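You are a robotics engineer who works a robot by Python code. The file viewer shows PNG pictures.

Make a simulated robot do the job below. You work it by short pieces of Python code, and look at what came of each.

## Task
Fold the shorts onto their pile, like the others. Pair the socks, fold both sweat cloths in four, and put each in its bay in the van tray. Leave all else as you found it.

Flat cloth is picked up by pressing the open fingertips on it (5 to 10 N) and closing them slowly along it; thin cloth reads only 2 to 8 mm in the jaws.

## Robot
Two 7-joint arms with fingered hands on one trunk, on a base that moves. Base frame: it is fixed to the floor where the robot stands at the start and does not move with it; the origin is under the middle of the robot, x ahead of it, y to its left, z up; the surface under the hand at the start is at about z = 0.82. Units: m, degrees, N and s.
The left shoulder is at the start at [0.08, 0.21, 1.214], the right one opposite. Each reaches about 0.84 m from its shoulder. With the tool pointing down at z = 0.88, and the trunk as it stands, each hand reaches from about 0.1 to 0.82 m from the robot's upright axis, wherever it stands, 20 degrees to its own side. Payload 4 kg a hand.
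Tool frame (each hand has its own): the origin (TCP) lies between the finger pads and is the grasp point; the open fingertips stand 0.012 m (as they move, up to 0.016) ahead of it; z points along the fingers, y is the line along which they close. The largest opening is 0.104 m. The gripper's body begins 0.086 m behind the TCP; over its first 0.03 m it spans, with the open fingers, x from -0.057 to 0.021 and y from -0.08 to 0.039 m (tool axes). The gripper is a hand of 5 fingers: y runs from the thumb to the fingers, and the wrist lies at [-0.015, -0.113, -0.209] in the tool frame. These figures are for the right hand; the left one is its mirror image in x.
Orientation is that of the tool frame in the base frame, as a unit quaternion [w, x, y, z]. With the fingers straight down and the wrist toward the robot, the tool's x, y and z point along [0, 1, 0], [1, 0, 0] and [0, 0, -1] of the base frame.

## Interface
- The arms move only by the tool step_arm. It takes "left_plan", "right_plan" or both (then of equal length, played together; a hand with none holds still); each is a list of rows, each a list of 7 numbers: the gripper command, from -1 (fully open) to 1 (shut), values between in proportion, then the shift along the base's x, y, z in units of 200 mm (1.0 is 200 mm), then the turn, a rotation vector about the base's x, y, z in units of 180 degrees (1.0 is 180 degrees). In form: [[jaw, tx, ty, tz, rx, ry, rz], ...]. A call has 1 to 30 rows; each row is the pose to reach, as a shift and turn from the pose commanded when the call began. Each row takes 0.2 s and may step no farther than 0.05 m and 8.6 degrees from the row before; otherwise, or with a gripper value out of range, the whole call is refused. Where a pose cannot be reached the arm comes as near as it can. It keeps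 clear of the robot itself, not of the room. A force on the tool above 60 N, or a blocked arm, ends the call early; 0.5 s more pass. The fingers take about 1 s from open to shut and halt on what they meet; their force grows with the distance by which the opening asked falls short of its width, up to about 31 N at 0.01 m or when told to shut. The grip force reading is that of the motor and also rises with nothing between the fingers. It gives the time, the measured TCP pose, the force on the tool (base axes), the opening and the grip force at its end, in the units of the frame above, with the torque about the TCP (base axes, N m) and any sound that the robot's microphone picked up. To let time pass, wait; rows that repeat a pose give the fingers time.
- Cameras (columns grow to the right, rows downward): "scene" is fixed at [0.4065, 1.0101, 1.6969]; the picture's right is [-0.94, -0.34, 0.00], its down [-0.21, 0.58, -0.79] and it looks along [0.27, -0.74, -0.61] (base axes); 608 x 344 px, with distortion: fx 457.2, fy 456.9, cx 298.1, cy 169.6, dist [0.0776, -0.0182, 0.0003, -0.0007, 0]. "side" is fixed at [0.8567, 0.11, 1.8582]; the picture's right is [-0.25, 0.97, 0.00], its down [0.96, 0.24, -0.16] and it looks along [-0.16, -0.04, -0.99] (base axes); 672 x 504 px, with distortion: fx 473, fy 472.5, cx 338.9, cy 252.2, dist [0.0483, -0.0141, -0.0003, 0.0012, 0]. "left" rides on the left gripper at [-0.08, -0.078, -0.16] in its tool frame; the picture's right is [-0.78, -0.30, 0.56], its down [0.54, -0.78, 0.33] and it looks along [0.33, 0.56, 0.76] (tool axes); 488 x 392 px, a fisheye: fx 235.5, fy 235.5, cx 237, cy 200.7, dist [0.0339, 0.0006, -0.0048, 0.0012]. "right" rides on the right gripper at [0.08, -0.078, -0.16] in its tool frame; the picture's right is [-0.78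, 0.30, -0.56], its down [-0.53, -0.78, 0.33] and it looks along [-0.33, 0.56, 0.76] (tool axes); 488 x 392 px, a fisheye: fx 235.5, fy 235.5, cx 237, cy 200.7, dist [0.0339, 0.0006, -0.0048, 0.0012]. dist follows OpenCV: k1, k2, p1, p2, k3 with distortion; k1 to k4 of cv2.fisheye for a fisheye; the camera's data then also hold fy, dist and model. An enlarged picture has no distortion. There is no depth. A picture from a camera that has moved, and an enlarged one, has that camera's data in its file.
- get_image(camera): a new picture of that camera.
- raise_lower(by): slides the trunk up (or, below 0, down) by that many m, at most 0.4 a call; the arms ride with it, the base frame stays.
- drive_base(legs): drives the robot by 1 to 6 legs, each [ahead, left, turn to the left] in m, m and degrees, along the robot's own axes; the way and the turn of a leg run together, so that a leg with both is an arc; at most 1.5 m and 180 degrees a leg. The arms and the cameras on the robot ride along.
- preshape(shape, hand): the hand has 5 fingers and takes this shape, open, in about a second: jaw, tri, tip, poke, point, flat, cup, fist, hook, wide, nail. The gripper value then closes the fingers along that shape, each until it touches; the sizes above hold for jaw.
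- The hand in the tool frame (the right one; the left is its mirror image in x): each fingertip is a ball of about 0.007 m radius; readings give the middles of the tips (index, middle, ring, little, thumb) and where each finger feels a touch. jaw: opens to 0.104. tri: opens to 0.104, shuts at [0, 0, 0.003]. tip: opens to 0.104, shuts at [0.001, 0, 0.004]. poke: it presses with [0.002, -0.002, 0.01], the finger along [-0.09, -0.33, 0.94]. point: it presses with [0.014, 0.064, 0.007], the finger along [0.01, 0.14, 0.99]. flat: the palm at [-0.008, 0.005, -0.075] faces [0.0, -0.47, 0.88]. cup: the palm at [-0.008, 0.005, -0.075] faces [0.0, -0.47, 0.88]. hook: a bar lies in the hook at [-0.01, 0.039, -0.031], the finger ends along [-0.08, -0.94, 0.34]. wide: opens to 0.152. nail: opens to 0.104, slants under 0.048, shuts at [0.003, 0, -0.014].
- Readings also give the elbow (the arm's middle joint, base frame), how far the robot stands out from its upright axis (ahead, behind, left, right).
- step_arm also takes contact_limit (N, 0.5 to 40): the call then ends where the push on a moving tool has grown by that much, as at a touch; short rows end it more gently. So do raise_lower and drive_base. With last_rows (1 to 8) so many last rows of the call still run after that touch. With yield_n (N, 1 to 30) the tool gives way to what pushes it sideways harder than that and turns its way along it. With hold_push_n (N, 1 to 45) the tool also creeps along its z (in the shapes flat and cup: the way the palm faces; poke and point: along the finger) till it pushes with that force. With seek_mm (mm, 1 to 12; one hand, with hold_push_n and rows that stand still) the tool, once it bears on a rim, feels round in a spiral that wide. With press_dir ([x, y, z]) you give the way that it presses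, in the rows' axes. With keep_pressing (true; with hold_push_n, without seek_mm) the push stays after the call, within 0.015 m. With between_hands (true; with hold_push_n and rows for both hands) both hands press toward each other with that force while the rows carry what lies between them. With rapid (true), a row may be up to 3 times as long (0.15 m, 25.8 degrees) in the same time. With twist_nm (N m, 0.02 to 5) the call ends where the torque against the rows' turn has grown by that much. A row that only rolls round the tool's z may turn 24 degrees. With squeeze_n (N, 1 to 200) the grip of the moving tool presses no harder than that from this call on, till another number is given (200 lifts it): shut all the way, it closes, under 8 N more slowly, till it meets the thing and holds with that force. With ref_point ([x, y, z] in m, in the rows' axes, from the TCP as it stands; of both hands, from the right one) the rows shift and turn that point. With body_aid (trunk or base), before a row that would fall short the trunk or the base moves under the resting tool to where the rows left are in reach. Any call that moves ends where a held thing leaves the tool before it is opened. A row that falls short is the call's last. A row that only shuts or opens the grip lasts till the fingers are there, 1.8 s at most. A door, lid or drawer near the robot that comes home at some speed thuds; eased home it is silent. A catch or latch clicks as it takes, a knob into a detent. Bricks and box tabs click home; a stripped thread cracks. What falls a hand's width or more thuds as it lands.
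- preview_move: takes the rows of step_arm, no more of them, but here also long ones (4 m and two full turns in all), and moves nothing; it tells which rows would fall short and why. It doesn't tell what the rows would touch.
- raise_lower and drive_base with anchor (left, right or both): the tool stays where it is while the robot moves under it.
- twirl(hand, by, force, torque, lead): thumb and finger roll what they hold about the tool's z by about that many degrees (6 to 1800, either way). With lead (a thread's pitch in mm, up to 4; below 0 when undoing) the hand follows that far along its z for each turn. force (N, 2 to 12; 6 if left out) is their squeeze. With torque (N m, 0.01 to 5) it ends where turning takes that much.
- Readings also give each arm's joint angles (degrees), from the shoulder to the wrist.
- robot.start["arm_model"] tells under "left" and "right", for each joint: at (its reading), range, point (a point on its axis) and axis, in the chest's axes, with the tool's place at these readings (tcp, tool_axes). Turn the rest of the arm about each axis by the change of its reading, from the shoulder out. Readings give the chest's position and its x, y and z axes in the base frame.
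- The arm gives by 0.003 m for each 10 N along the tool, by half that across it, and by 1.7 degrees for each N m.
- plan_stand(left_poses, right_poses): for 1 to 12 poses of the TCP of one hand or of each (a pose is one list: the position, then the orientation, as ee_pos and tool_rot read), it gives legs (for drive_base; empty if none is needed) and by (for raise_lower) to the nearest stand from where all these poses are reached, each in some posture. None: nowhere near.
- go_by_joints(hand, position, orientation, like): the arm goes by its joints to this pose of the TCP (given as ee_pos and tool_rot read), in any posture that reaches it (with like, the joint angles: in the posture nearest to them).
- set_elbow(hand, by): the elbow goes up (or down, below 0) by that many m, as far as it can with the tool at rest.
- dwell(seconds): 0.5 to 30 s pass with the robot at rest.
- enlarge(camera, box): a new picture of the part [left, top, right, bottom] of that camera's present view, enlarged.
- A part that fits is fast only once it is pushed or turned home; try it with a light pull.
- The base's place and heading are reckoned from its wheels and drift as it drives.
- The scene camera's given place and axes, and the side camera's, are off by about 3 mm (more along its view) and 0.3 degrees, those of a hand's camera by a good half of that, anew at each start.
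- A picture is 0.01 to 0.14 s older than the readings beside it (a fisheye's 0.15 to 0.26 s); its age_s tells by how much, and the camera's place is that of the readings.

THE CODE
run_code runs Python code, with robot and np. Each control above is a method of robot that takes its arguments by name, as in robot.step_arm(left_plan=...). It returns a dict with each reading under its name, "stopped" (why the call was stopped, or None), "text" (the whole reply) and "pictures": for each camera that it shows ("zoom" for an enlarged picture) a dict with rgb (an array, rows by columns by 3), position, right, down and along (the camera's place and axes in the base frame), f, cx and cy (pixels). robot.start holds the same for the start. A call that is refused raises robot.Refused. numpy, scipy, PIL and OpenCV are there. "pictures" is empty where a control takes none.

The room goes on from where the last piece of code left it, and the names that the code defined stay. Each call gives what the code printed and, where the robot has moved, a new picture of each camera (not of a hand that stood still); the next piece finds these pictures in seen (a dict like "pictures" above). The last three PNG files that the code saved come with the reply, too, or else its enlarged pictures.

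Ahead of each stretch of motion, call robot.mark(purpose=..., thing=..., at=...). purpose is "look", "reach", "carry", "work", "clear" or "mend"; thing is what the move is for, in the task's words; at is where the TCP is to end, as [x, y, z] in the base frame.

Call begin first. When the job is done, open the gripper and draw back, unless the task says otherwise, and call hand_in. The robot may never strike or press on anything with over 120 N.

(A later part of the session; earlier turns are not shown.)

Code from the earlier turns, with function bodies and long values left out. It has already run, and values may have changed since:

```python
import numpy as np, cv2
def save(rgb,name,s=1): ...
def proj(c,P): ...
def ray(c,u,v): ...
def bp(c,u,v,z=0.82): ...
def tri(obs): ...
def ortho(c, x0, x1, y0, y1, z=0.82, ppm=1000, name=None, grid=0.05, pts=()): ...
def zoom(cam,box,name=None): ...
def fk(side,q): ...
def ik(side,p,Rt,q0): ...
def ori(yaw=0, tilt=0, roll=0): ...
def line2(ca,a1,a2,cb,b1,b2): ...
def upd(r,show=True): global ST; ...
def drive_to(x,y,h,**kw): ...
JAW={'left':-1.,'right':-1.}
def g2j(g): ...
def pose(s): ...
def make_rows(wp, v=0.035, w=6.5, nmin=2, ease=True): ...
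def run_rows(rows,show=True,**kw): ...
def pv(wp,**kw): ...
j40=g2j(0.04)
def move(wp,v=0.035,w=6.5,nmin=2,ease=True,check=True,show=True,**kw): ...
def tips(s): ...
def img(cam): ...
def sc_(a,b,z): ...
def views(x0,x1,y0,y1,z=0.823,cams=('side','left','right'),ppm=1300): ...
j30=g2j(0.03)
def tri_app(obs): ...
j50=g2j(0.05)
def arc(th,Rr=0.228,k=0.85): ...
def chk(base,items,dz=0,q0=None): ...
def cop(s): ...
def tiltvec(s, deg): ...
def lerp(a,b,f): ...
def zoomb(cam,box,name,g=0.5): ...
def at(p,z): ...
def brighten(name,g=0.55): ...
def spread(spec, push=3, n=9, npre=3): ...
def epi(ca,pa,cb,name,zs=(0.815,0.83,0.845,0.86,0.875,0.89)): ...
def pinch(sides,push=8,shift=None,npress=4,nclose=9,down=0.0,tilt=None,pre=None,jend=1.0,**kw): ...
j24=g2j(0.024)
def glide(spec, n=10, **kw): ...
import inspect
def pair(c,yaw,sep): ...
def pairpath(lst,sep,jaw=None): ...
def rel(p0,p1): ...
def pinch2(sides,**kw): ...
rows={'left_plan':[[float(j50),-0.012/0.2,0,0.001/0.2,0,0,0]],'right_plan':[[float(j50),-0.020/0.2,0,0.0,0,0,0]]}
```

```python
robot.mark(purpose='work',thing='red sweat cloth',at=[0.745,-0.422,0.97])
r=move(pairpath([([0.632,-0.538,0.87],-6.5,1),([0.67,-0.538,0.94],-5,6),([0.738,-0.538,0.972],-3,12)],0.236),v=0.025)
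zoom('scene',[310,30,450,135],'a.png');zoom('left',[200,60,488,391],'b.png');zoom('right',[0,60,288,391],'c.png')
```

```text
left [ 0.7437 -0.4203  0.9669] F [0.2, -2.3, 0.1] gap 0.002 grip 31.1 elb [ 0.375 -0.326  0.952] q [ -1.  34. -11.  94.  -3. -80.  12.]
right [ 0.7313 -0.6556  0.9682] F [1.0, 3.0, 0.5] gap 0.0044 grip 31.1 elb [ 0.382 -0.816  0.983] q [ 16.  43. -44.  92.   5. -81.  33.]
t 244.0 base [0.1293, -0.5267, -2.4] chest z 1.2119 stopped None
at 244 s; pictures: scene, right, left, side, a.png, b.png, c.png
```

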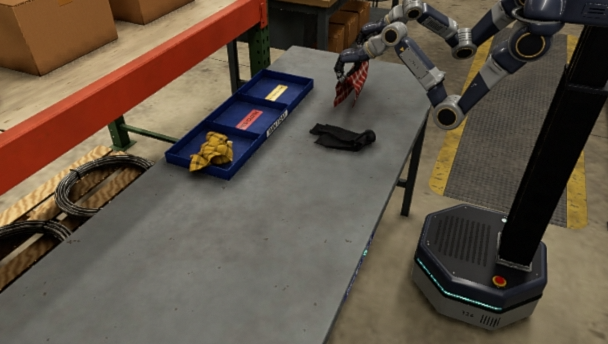

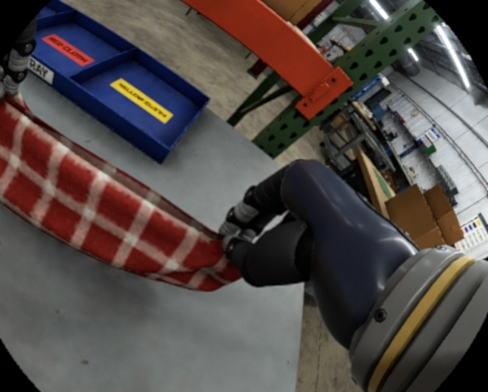

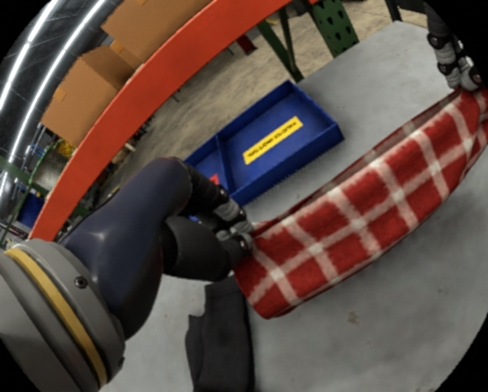

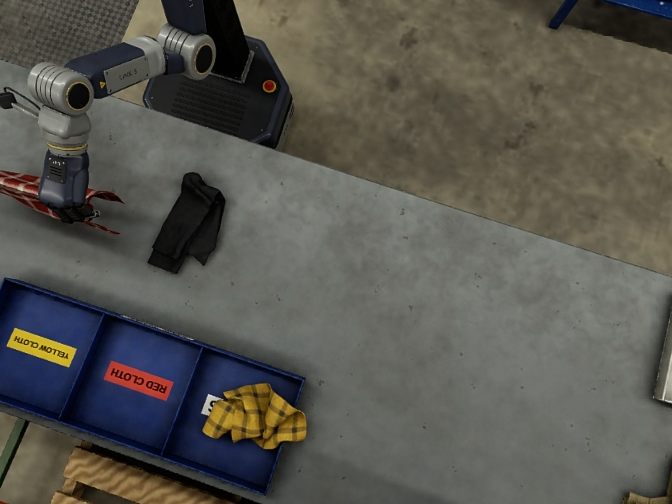

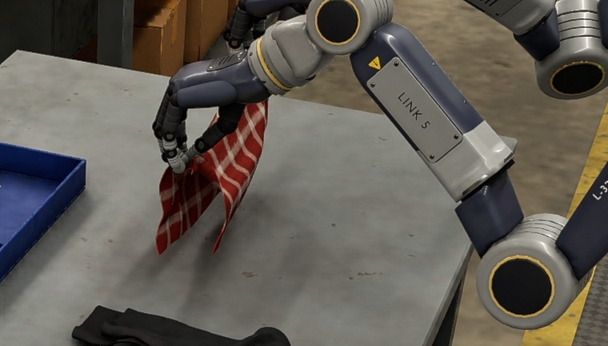

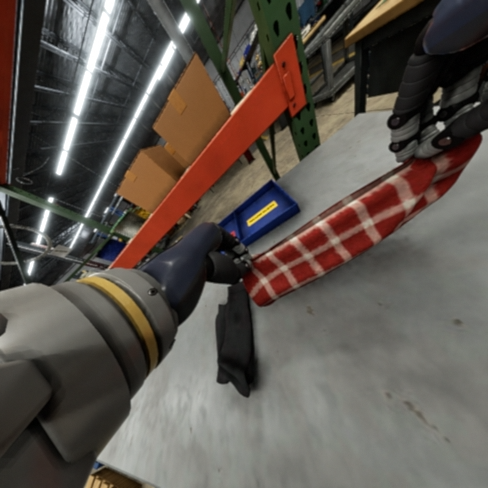

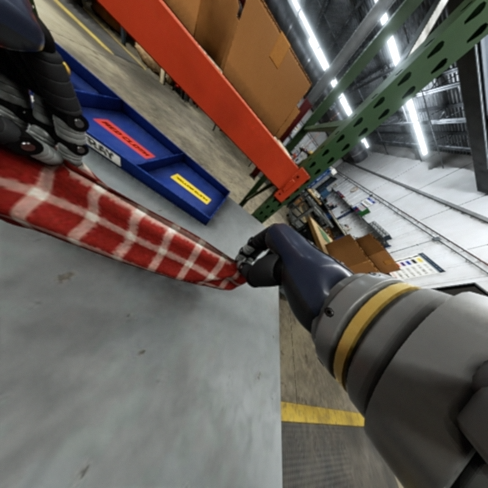

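```python
c1=zoom('scene',[322,52,382,112],'a.png');c2=zoom('side',[0,130,140,250],'b.png');c3=zoom('right',[60,150,260,330],'c.png')
print(c1['rgb'].shape,c2['rgb'].shape)
```

```text
(346, 608, 3) (506, 672, 3)
at 244 s; pictures: a.png, b.png, c.png
```

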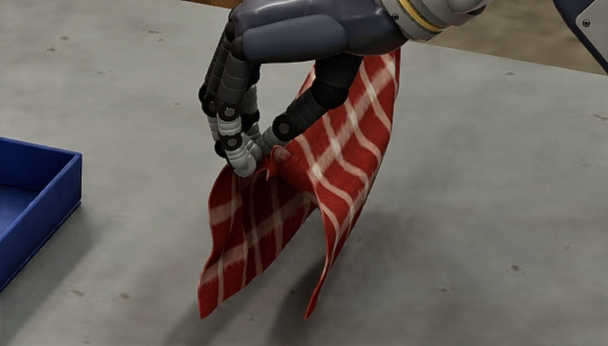

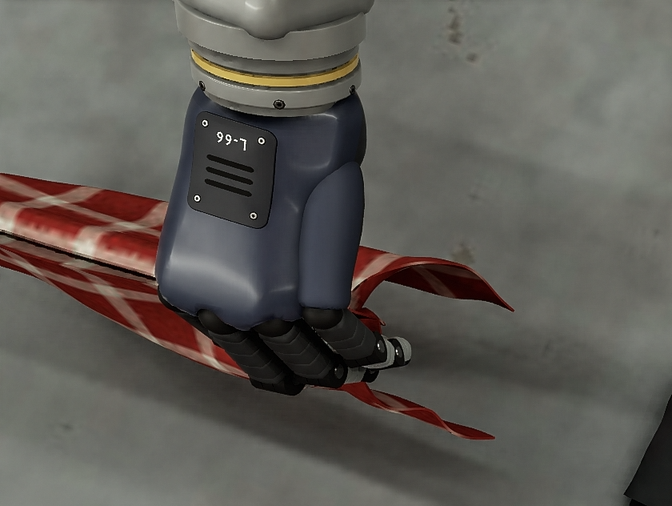

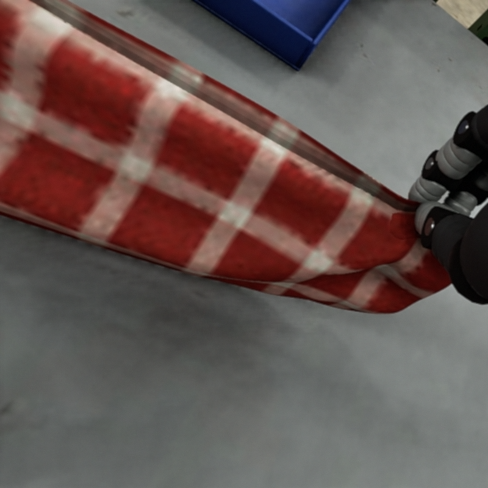

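```python
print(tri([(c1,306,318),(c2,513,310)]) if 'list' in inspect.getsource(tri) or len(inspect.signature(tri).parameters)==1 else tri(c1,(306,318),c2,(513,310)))
```

```text
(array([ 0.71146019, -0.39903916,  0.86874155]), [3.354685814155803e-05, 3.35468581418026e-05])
at 244 s; pictures: none, as the robot has not moved
```

```python
print(tri([(c1,203,318),(c2,494,438)]))
print(tri([(c1,310,178),(c2,400,258)]))
print(tips('left'))
c4=zoom('left',[230,110,440,330],'a.png')
c5=zoom('scene',[335,45,385,100],'b.png')
```

```text
(array([ 0.77562487, -0.39215123,  0.85966476]), [0.0005423350401291365, 0.0005423350401292863])
(array([ 0.71619466, -0.40975274,  0.9590995 ]), [0.0023408199680856026, 0.0023408199680859648])
[[ 0.75454215 -0.42780351  0.96475402]
 [ 0.75053957 -0.40955924  0.96634652]
 [ 0.74998196 -0.39330819  0.96803546]
 [ 0.74950726 -0.37859138  0.98005586]
 [ 0.74308612 -0.42216899  0.96689452]]
at 244 s; pictures: a.png, b.png
```

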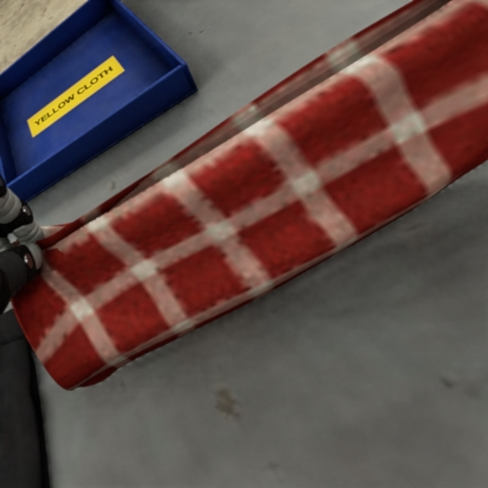

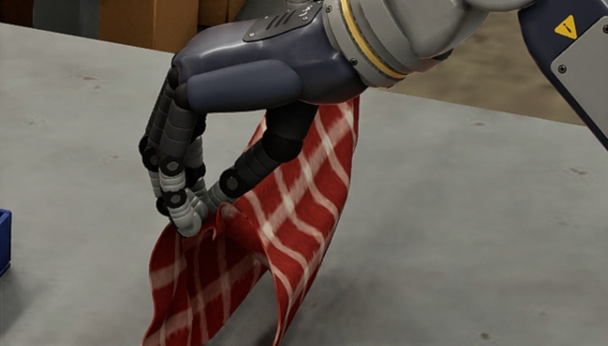

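```python
robot.mark(purpose='work',thing='red sweat cloth',at=[0.596,-0.415,0.838])
r=move(pairpath([([0.728,-0.537,0.932],-3,16),([0.68,-0.535,0.897],-3,20),([0.625,-0.533,0.858],-3,24),([0.59,-0.532,0.838],-3,26)],0.234),v=0.018)
views(0.48,0.88,-0.75,-0.33,0.823,['side','left'],2000)
zoom('scene',[340,60,430,140],'a.png')
```

```text
left [ 0.5938 -0.417   0.8376] F [0.4, -2.0, 1.6] gap 0.002 grip 31.3 elb [ 0.114 -0.312  0.933] q [ -0. -17. -14. 111. -24. -34.  23.]
right [ 0.5836 -0.6499  0.8366] F [0.5, 1.8, 1.0] gap 0.0044 grip 31.1 elb [ 0.092 -0.686  0.94 ] q [ 31. -21. -43. 110. -30. -32.  18.]
t 247.5 base [0.1293, -0.5267, -2.4] chest z 1.2127 stopped None
at 247 s; pictures: scene, right, left, side, o1.png, o2.png, a.png
```

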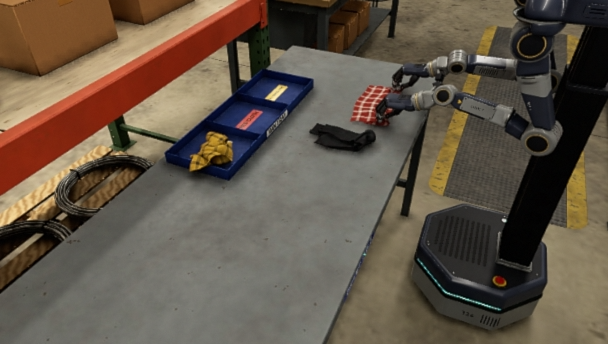

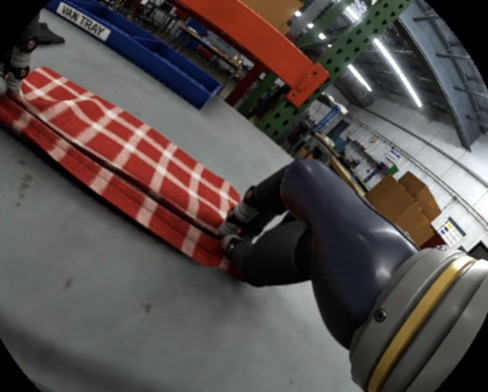

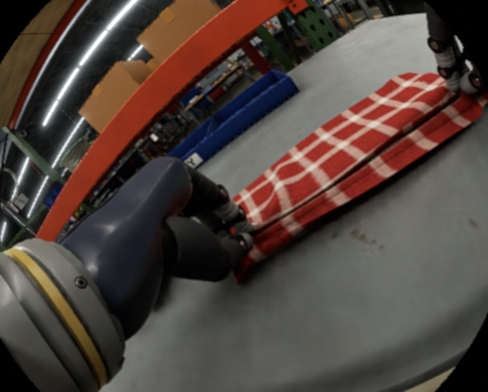

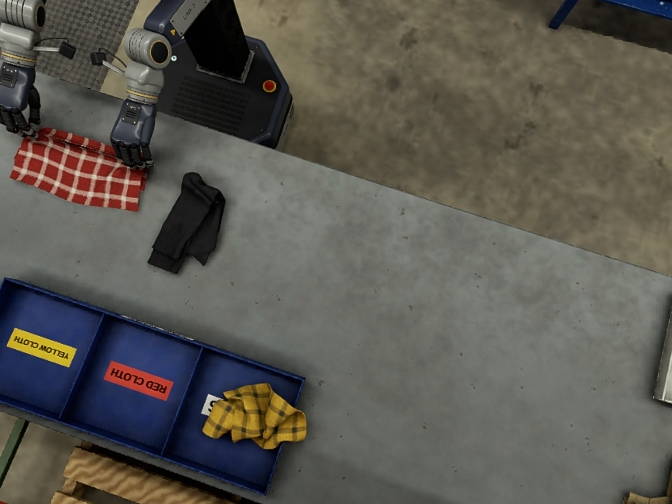

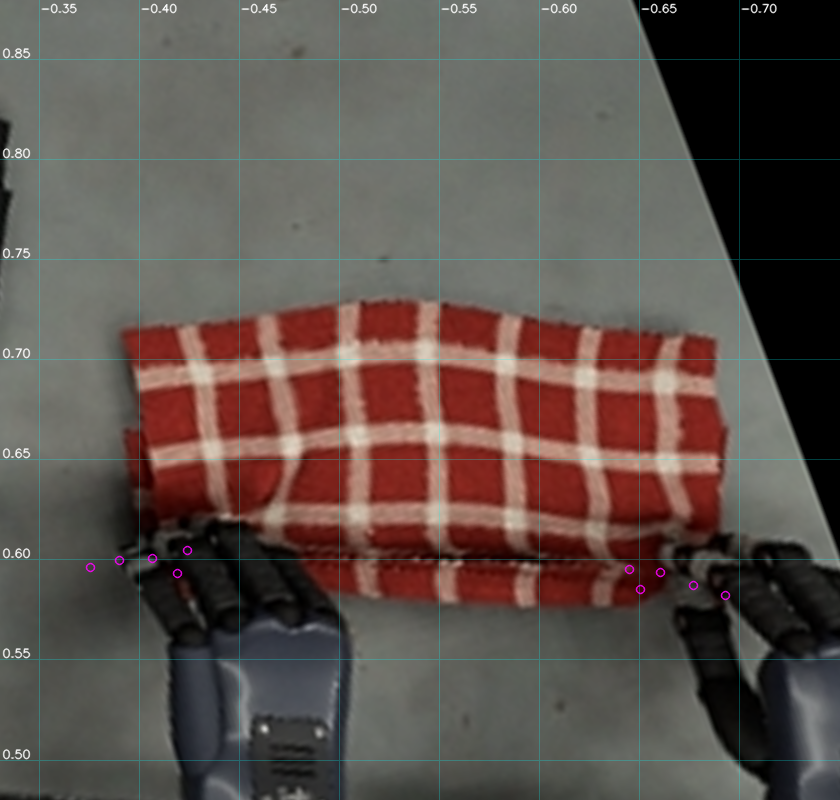

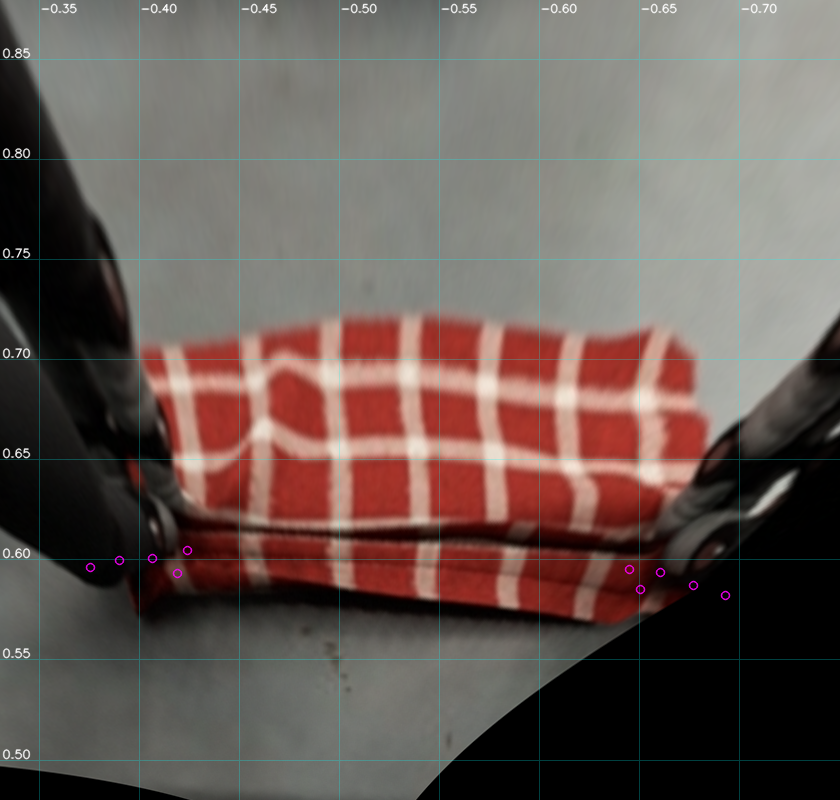

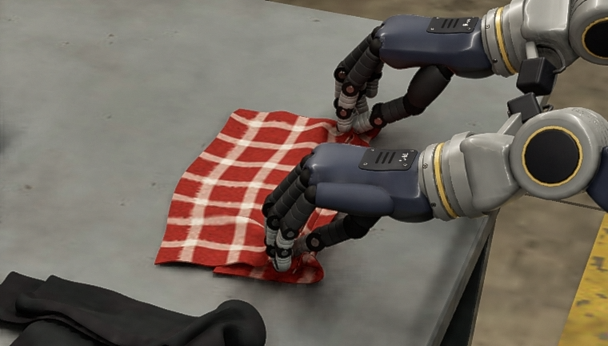

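```python
l0=pose('left')[0];r0=pose('right')[0]
pL=np.array([0.695,-0.420,0.858]);pR=np.array([0.690,-0.654,0.858])
robot.mark(purpose='mend',thing='red sweat cloth',at=[0.695,-0.42,0.858])
def rel(p0,p1): return [(p0+[0.0,0,0.004],ori(-3,24),j24),(p0+[0.002,0,0.024],ori(-3,18),j40),(lerp(p0,p1,0.45)+[0,0,0.035],ori(-3,8),j40),(p1,ori(-3,1),j40)]
r=move({'left':rel(l0,pL),'right':rel(r0,pR)},v=0.02)
views(0.48,0.88,-0.75,-0.33,0.823,['side','left'],2000)
zoom('scene',[330,70,410,140],'a.png')
```

```text
left [ 0.6973 -0.4198  0.8573] F [0.2, -0.2, 0.3] gap 0.0413 grip 0.0 elb [ 0.32  -0.323  0.929] q [ -1.  24. -12.  90.  -3. -76.  12.]
right [ 0.691  -0.6539  0.857 ] F [-0.4, -1.2, -0.8] gap 0.0401 grip 0.1 elb [ 0.336 -0.82   0.954] q [ 21.  33. -52.  88.   6. -76.  34.]
t 249.7 base [0.1293, -0.5267, -2.4] chest z 1.2125 stopped None
at 250 s; pictures: scene, right, left, side, o1.png, o2.png, a.png
```

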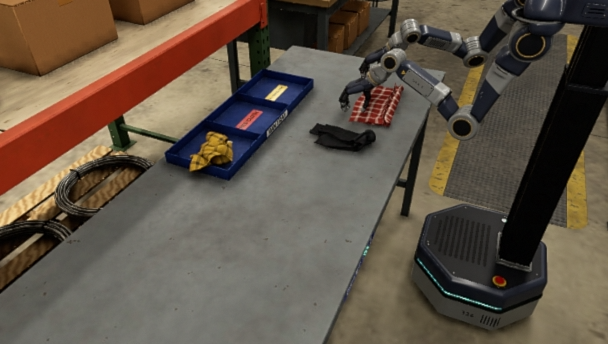

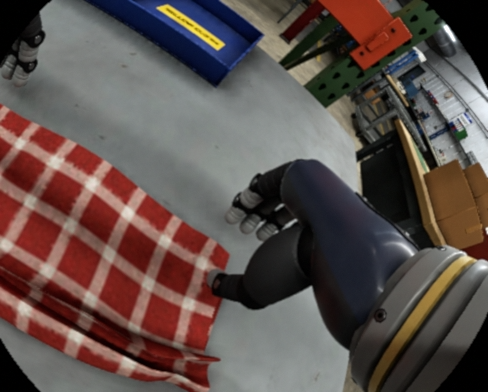

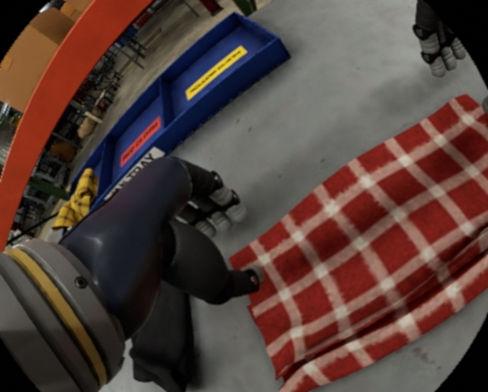

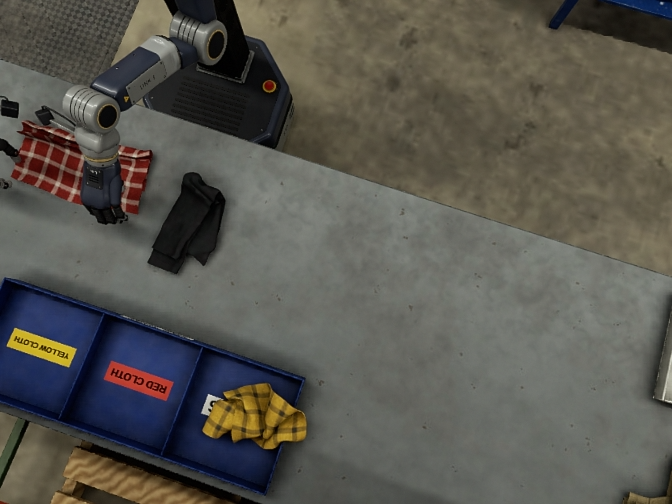

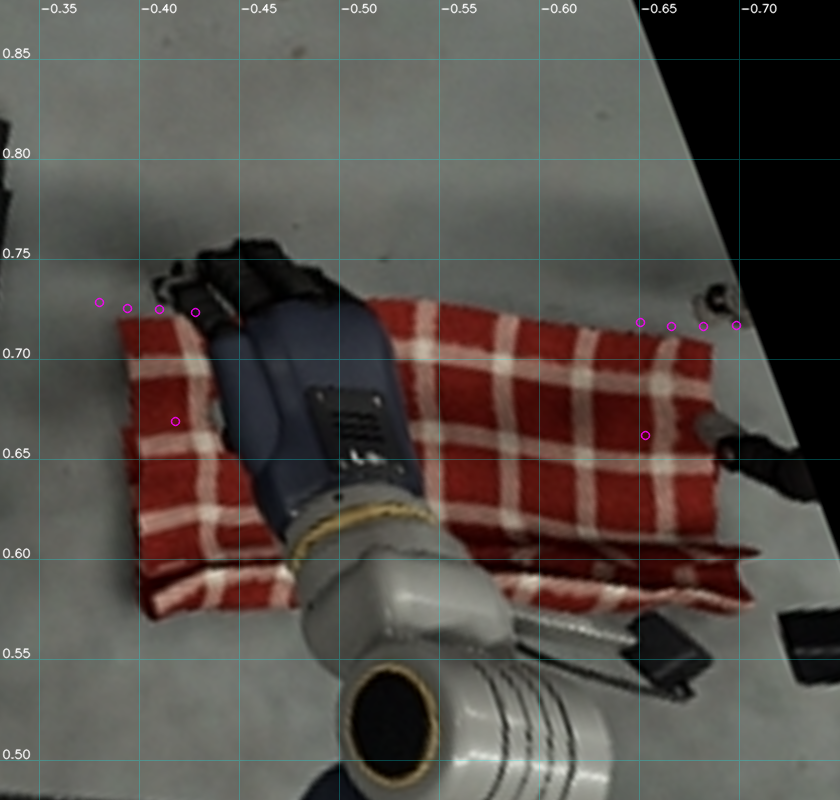

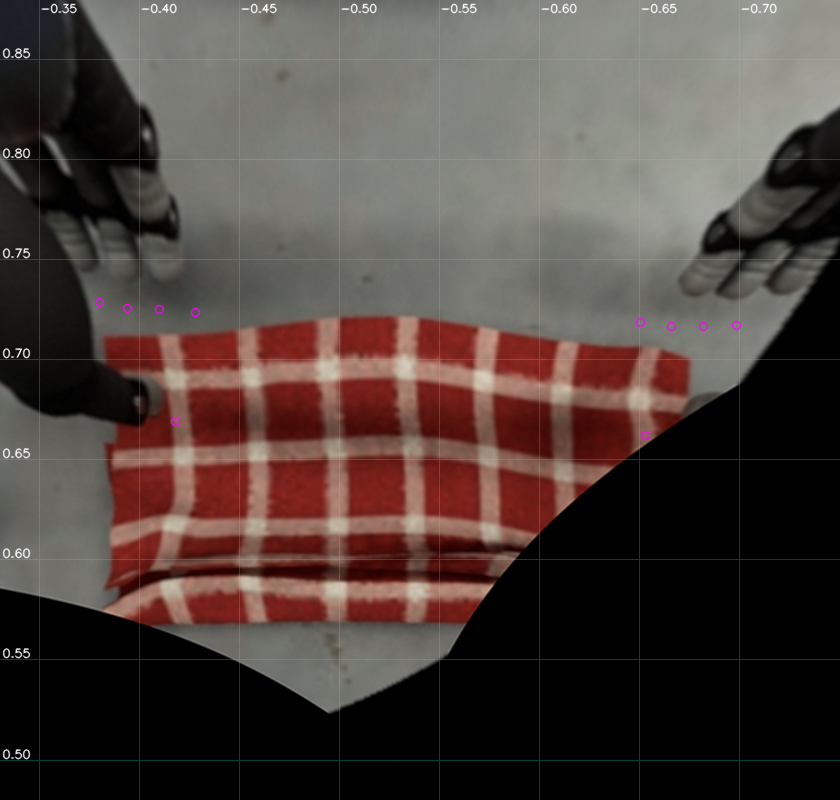

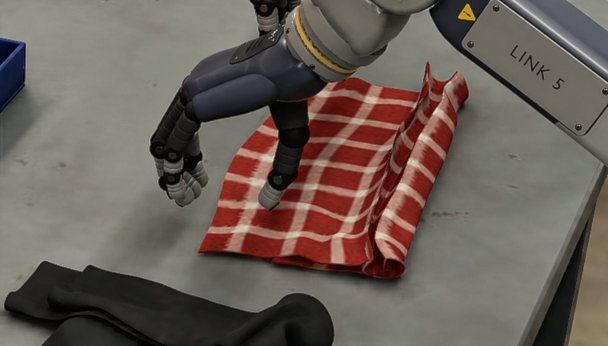

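```python
views(0.54,0.76,-0.74,-0.55,0.822,['side','right'],3500)
zoomb('right',[150,230,290,391],'a.png')
```

```text
at 250 s; pictures: o1.png, o2.png, a.png
```

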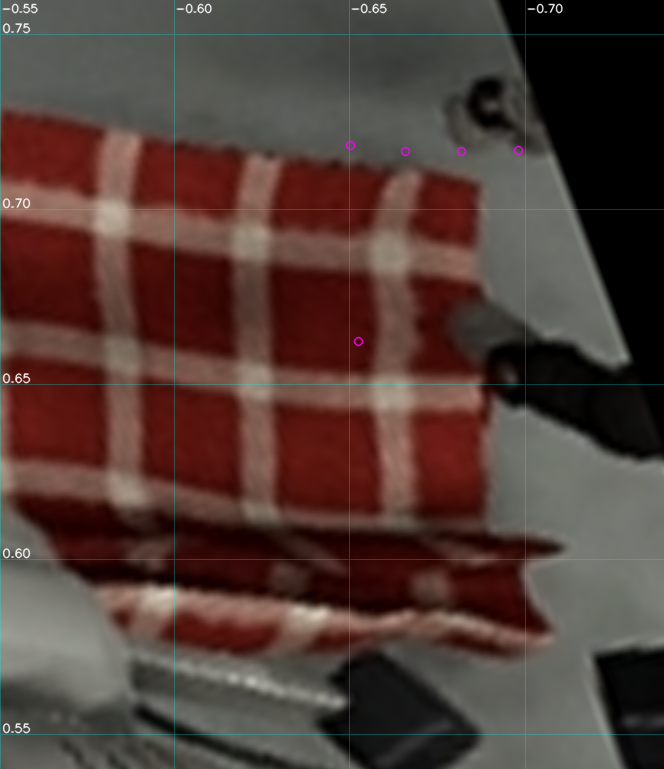

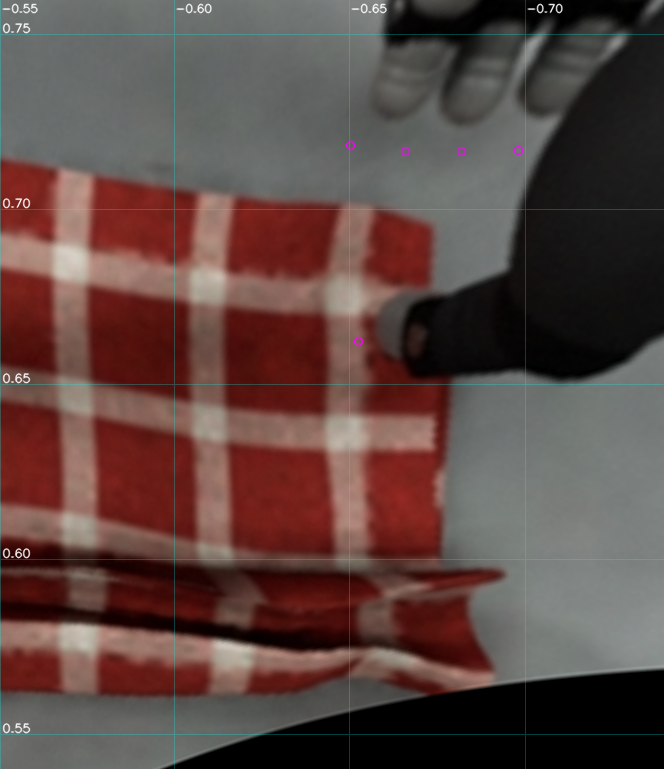

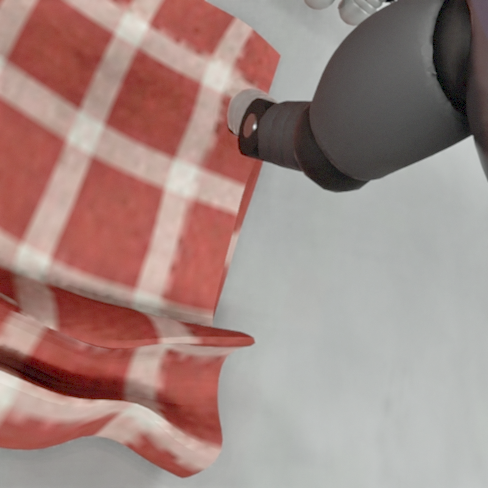

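```python
robot.mark(purpose='mend',thing='red sweat cloth',at=[0.689,-0.414,0.838])
r=move({'left':[([0.689,-0.414,0.839],ori(-2,1.2),j30)],'right':[([0.680,-0.645,0.839],ori(-3,1.2),j30)]},v=0.01)
print(tips('left'),tips('right'))
views(0.6,0.76,-0.70,-0.36,0.821,['left','right'],3000)
```

```text
left [ 0.6897 -0.4139  0.8395] F [-0.2, 0.0, -0.5] gap 0.0286 grip 0.0 elb [ 0.304 -0.321  0.924] q [ -0.  20. -12.  91.  -5. -73.  13.]
right [ 0.6797 -0.6453  0.8394] F [-0.2, -0.6, 0.4] gap 0.0297 grip 0.1 elb [ 0.321 -0.813  0.949] q [ 22.  30. -53.  88.   3. -74.  35.]
t 251.0 base [0.1293, -0.5267, -2.4] chest z 1.2125 stopped None
[[ 0.71100299 -0.42038836  0.83602672]
 [ 0.71227188 -0.40371824  0.83621947]
 [ 0.71246626 -0.38713316  0.83978981]
 [ 0.71599142 -0.37328486  0.85252236]
 [ 0.67215493 -0.41319447  0.8373291 ]] [[ 0.70082739 -0.64070268  0.83575199]
 [ 0.70055423 -0.65700741  0.83523133]
 [ 0.70076076 -0.67344575  0.84012197]
 [ 0.70224822 -0.68925861  0.85214198]
 [ 0.65688895 -0.6441967   0.83621587]]
at 251 s; pictures: scene, right, left, side, o1.png, o2.png
```

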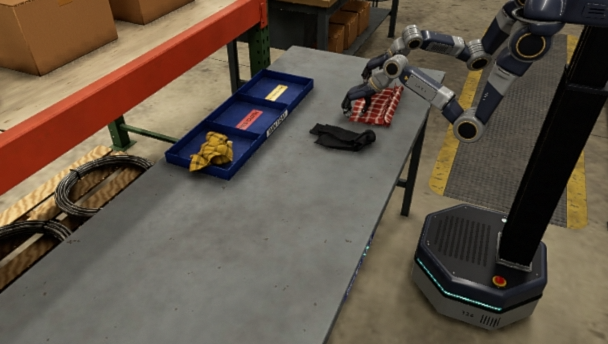

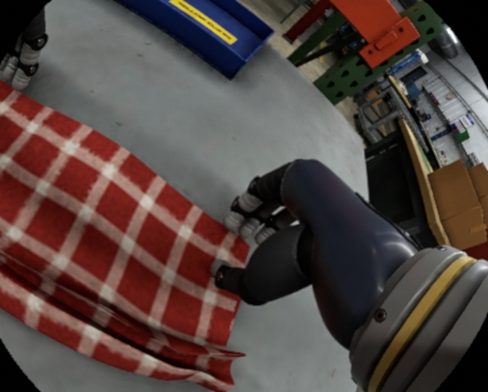

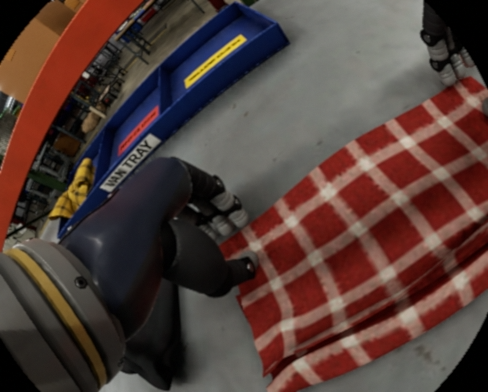

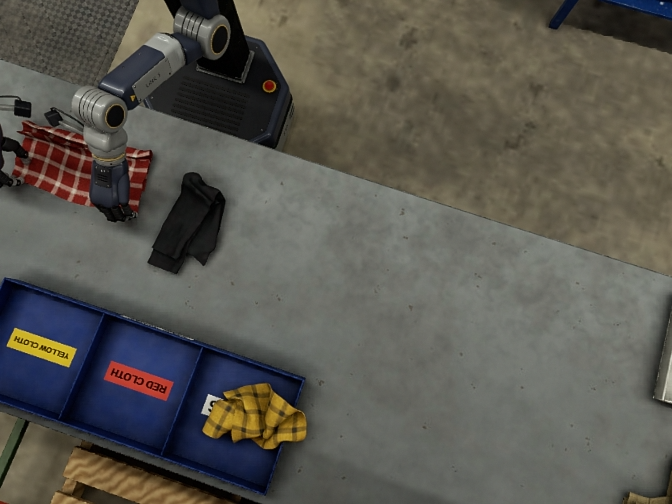

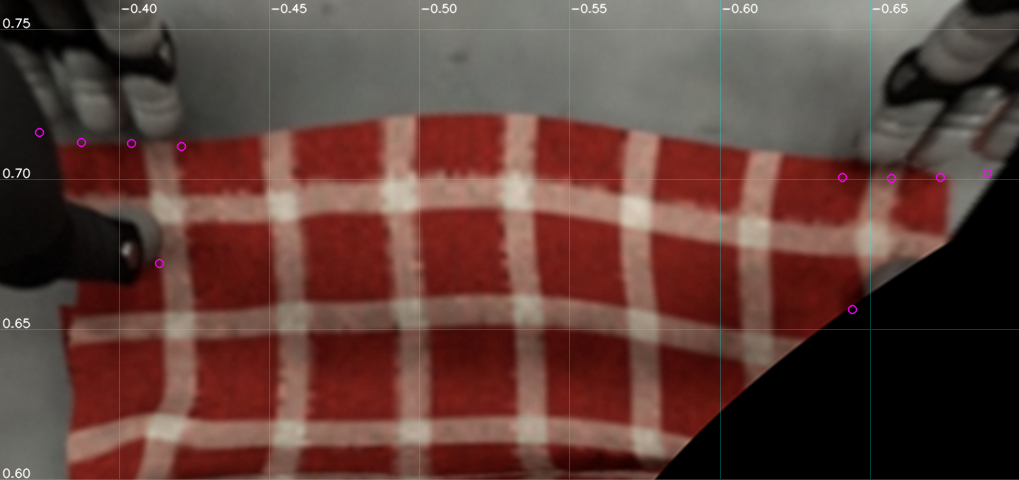

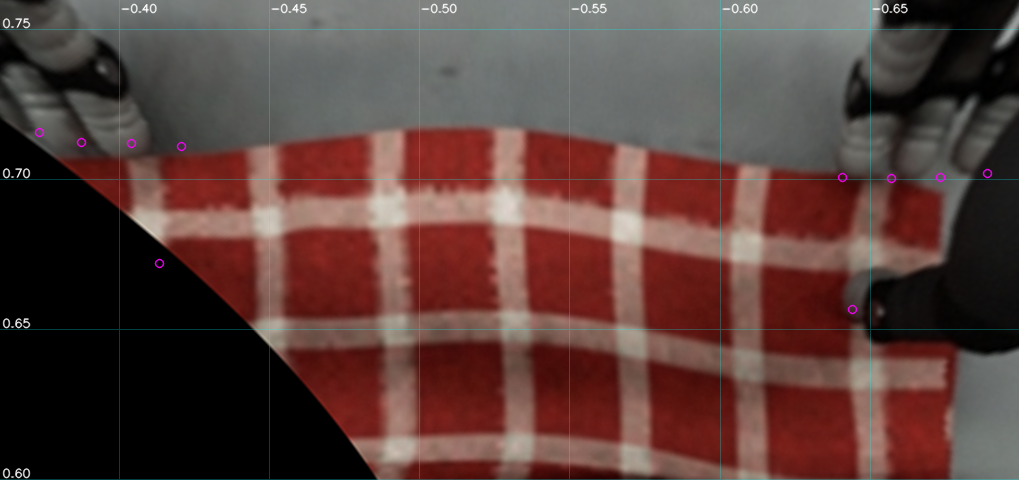

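```python
robot.mark(purpose='mend',thing='red sweat cloth',at=[0.686,-0.414,0.832])
r=pinch2(['left','right'],push=8,down=0.003,npress=4,nclose=6,pre={'left':[-0.004,0,0],'right':[-0.001,0,0]},tilt={'left':1.2,'right':0.3})
print(tips('left'),tips('right'))
zoom('left',[180,170,320,330],'a.png');zoom('right',[170,170,310,330],'b.png');zoom('scene',[340,85,400,135],'c.png')
```

```text
left [ 0.6875 -0.4129  0.8328] F [0.8, -0.1, 2.1] gap 0.0018 grip 30.7 elb [ 0.295 -0.322  0.92 ] q [ -0.  18. -12.  91.  -6. -70.  14.]
right [ 0.6822 -0.6456  0.8322] F [0.4, -0.3, 5.9] gap 0.0001 grip 0.2 elb [ 0.323 -0.813  0.946] q [ 22.  29. -53.  88.   2. -72.  35.]
t 256.0 base [0.1293, -0.5267, -2.4] chest z 1.2128 stopped stopped in row 11 (right hand): the held thing left the tool; the commanded pose is now the measured one
left [ 0.6879 -0.4127  0.8324] F [-0.7, 1.6, 7.5] gap 0.0017 grip 31.0 elb [ 0.294 -0.323  0.92 ] q [ -0.  18. -12.  91.  -6. -69.  14.]
right [ 0.6819 -0.6459  0.8318] F [-0.4, -0.6, 10.0] gap 0.0001 grip 30.7 elb [ 0.317 -0.81   0.944] q [ 22.  29. -53.  87.   2. -72.  35.]
t 258.2 base [0.1292, -0.5267, -2.4] chest z 1.2111 stopped None
[[ 0.6991715  -0.41931651  0.82721492]
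 [ 0.69551037 -0.40120683  0.82942524]
 [ 0.69149239 -0.38638655  0.83272756]
 [ 0.69289417 -0.37009479  0.84457801]
 [ 0.68752648 -0.41428955  0.83288354]] [[ 0.68573908 -0.6380609   0.82775773]
 [ 0.68204444 -0.65891215  0.82809687]
 [ 0.68045169 -0.67246174  0.83192855]
 [ 0.68149758 -0.68735343  0.84317415]
 [ 0.68624542 -0.64749793  0.82907531]]
at 259 s; pictures: scene, right, left, side, a.png, b.png, c.png
```

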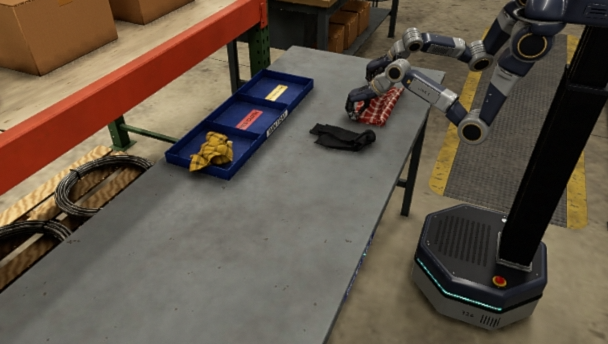

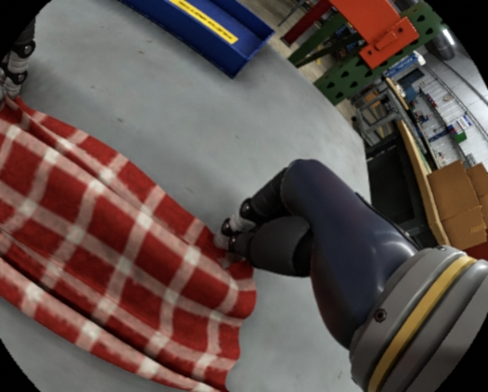

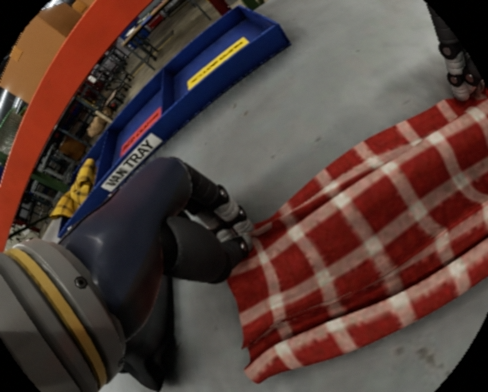

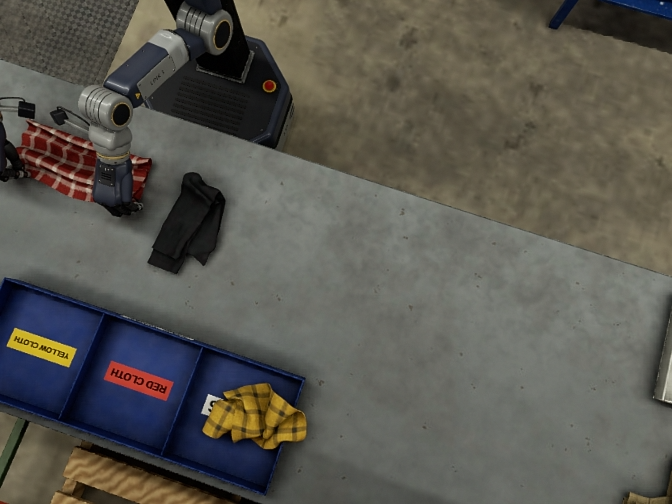

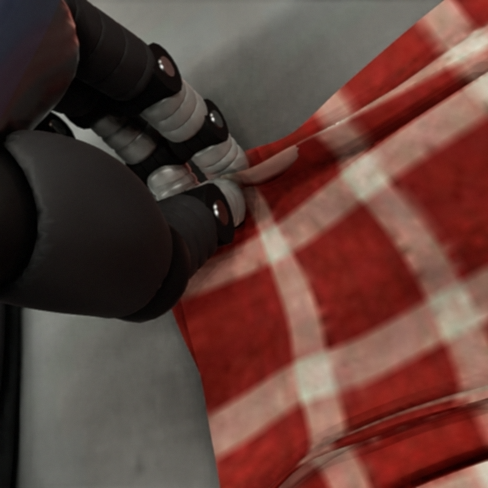

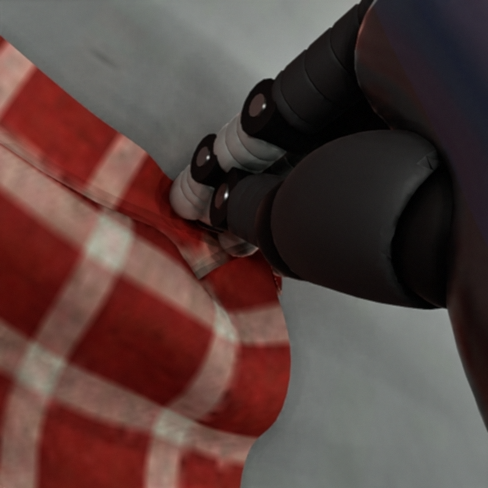

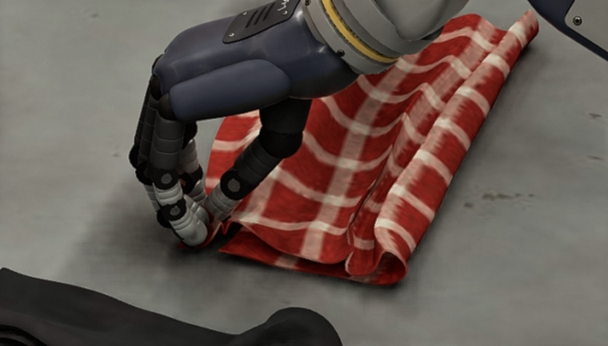

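```python
robot.mark(purpose='work',thing='red sweat cloth',at=[0.672,-0.413,0.89])
r=move(pairpath([([0.683,-0.529,0.855],-1.5,1),([0.668,-0.529,0.89],-1.5,1)],0.232),v=0.012)
zoom('scene',[335,70,405,135],'c.png')
```

```text
left [ 0.6696 -0.4119  0.8839] F [-0.1, 0.1, 0.2] gap 0.0017 grip 30.7 elb [ 0.315 -0.322  0.926] q [ -1.  22. -11.  99.  -4. -84.  13.]
right [ 0.663  -0.644   0.8849] F [0.3, 0.2, -0.3] gap 0.0001 grip 31.4 elb [ 0.334 -0.813  0.953] q [ 21.  32. -51.  96.   6. -84.  33.]
t 260.6 base [0.1292, -0.5267, -2.4] chest z 1.2115 stopped None
at 261 s; pictures: scene, right, left, side, c.png
```

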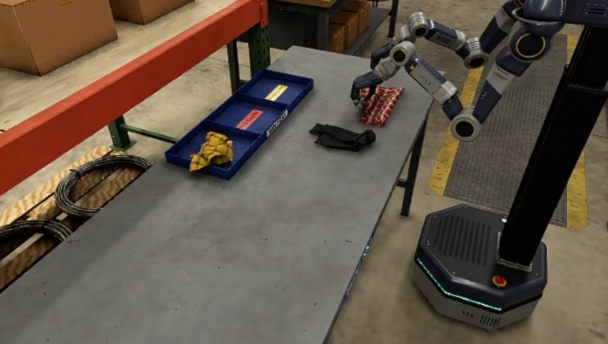

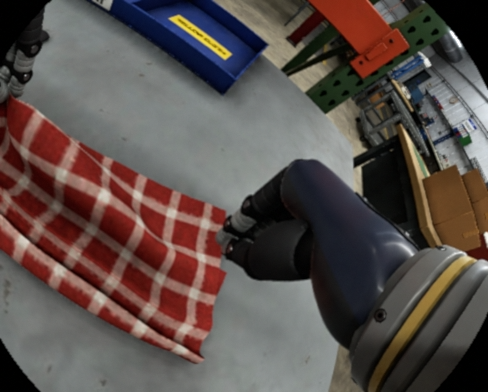

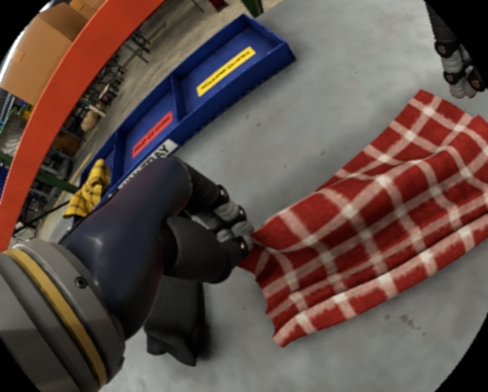

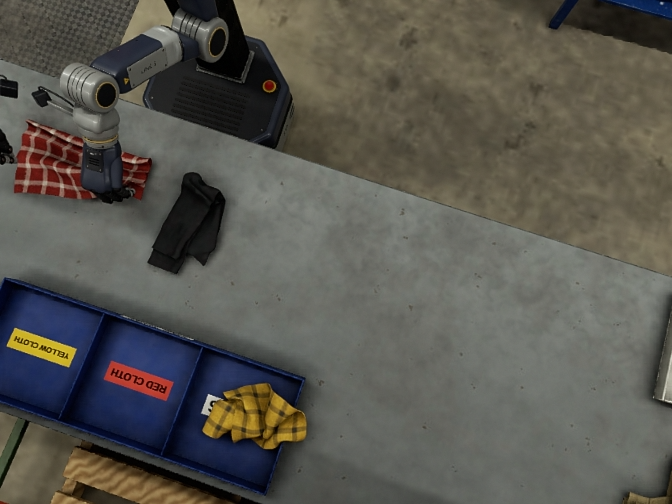

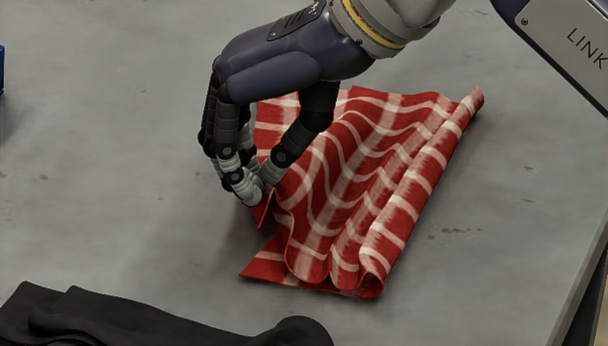

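```python
views(0.54,0.76,-0.74,-0.50,0.822,['side','right'],3300)
zoomb('right',[130,180,260,370],'a.png')
```

```text
at 264 s; pictures: o1.png, o2.png, a.png
```

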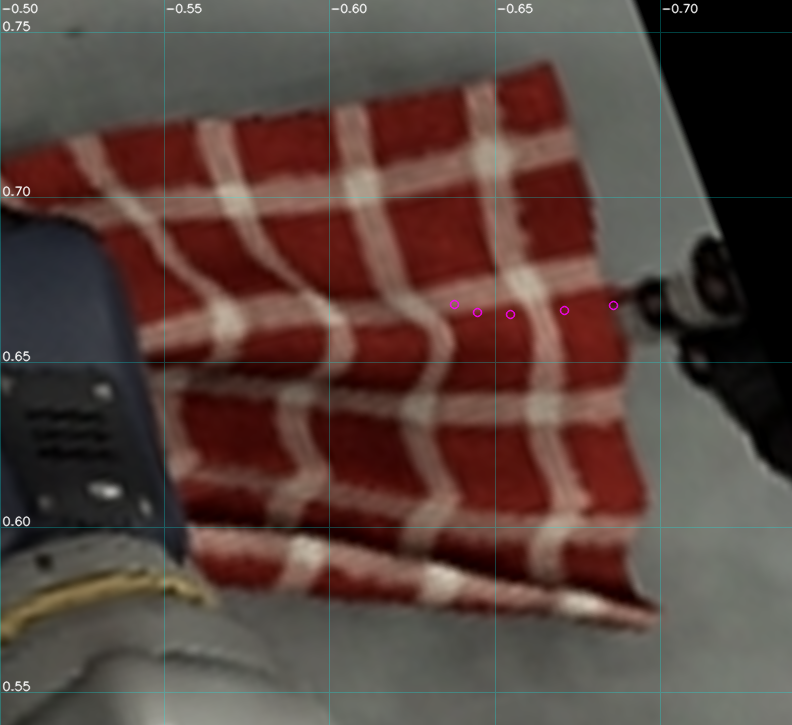

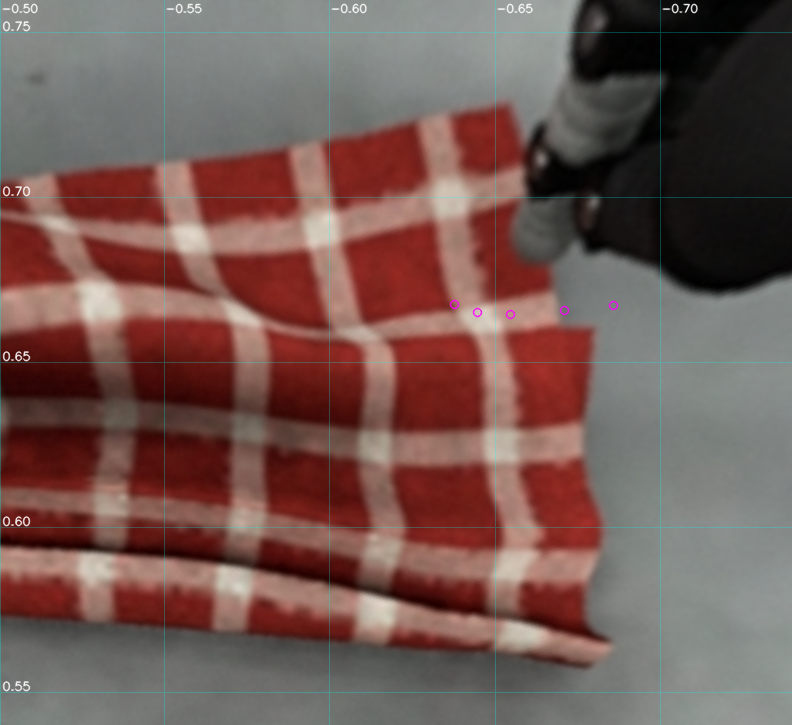

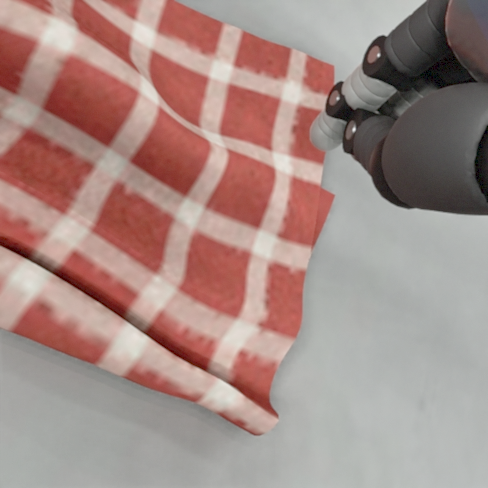

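```python
robot.mark(purpose='mend',thing='red sweat cloth',at=[0.693,-0.628,0.832])
r=move({'right':[([0.68,-0.636,0.868],ori(4,1),j40),([0.691,-0.629,0.85],ori(8,1),j40),([0.693,-0.628,0.839],ori(9,1),j40)]},v=0.012)
print(tips('right'))
views(0.62,0.76,-0.70,-0.55,0.821,['right'],4000)
```

```text
left [ 0.6696 -0.412   0.8834] F [-0.2, -0.4, 0.6] gap 0.0017 grip 30.9 elb [ 0.315 -0.322  0.926] q [ -1.  22. -11.  99.  -4. -84.  13.]
right [ 0.6931 -0.627   0.8394] F [0.1, 0.3, -0.1] gap 0.0401 grip 0.1 elb [ 0.338 -0.816  0.957] q [ 21.  34. -53.  84.  13. -70.  23.]
t 265.7 base [0.1293, -0.5267, -2.4] chest z 1.2111 stopped None
[[ 0.71882084 -0.61648703  0.83599913]
 [ 0.72191238 -0.63351464  0.83481894]
 [ 0.72428829 -0.65024489  0.83903128]
 [ 0.729112   -0.66385013  0.85187454]
 [ 0.66588963 -0.63076818  0.83618959]]
at 266 s; pictures: scene, right, side, o1.png
```

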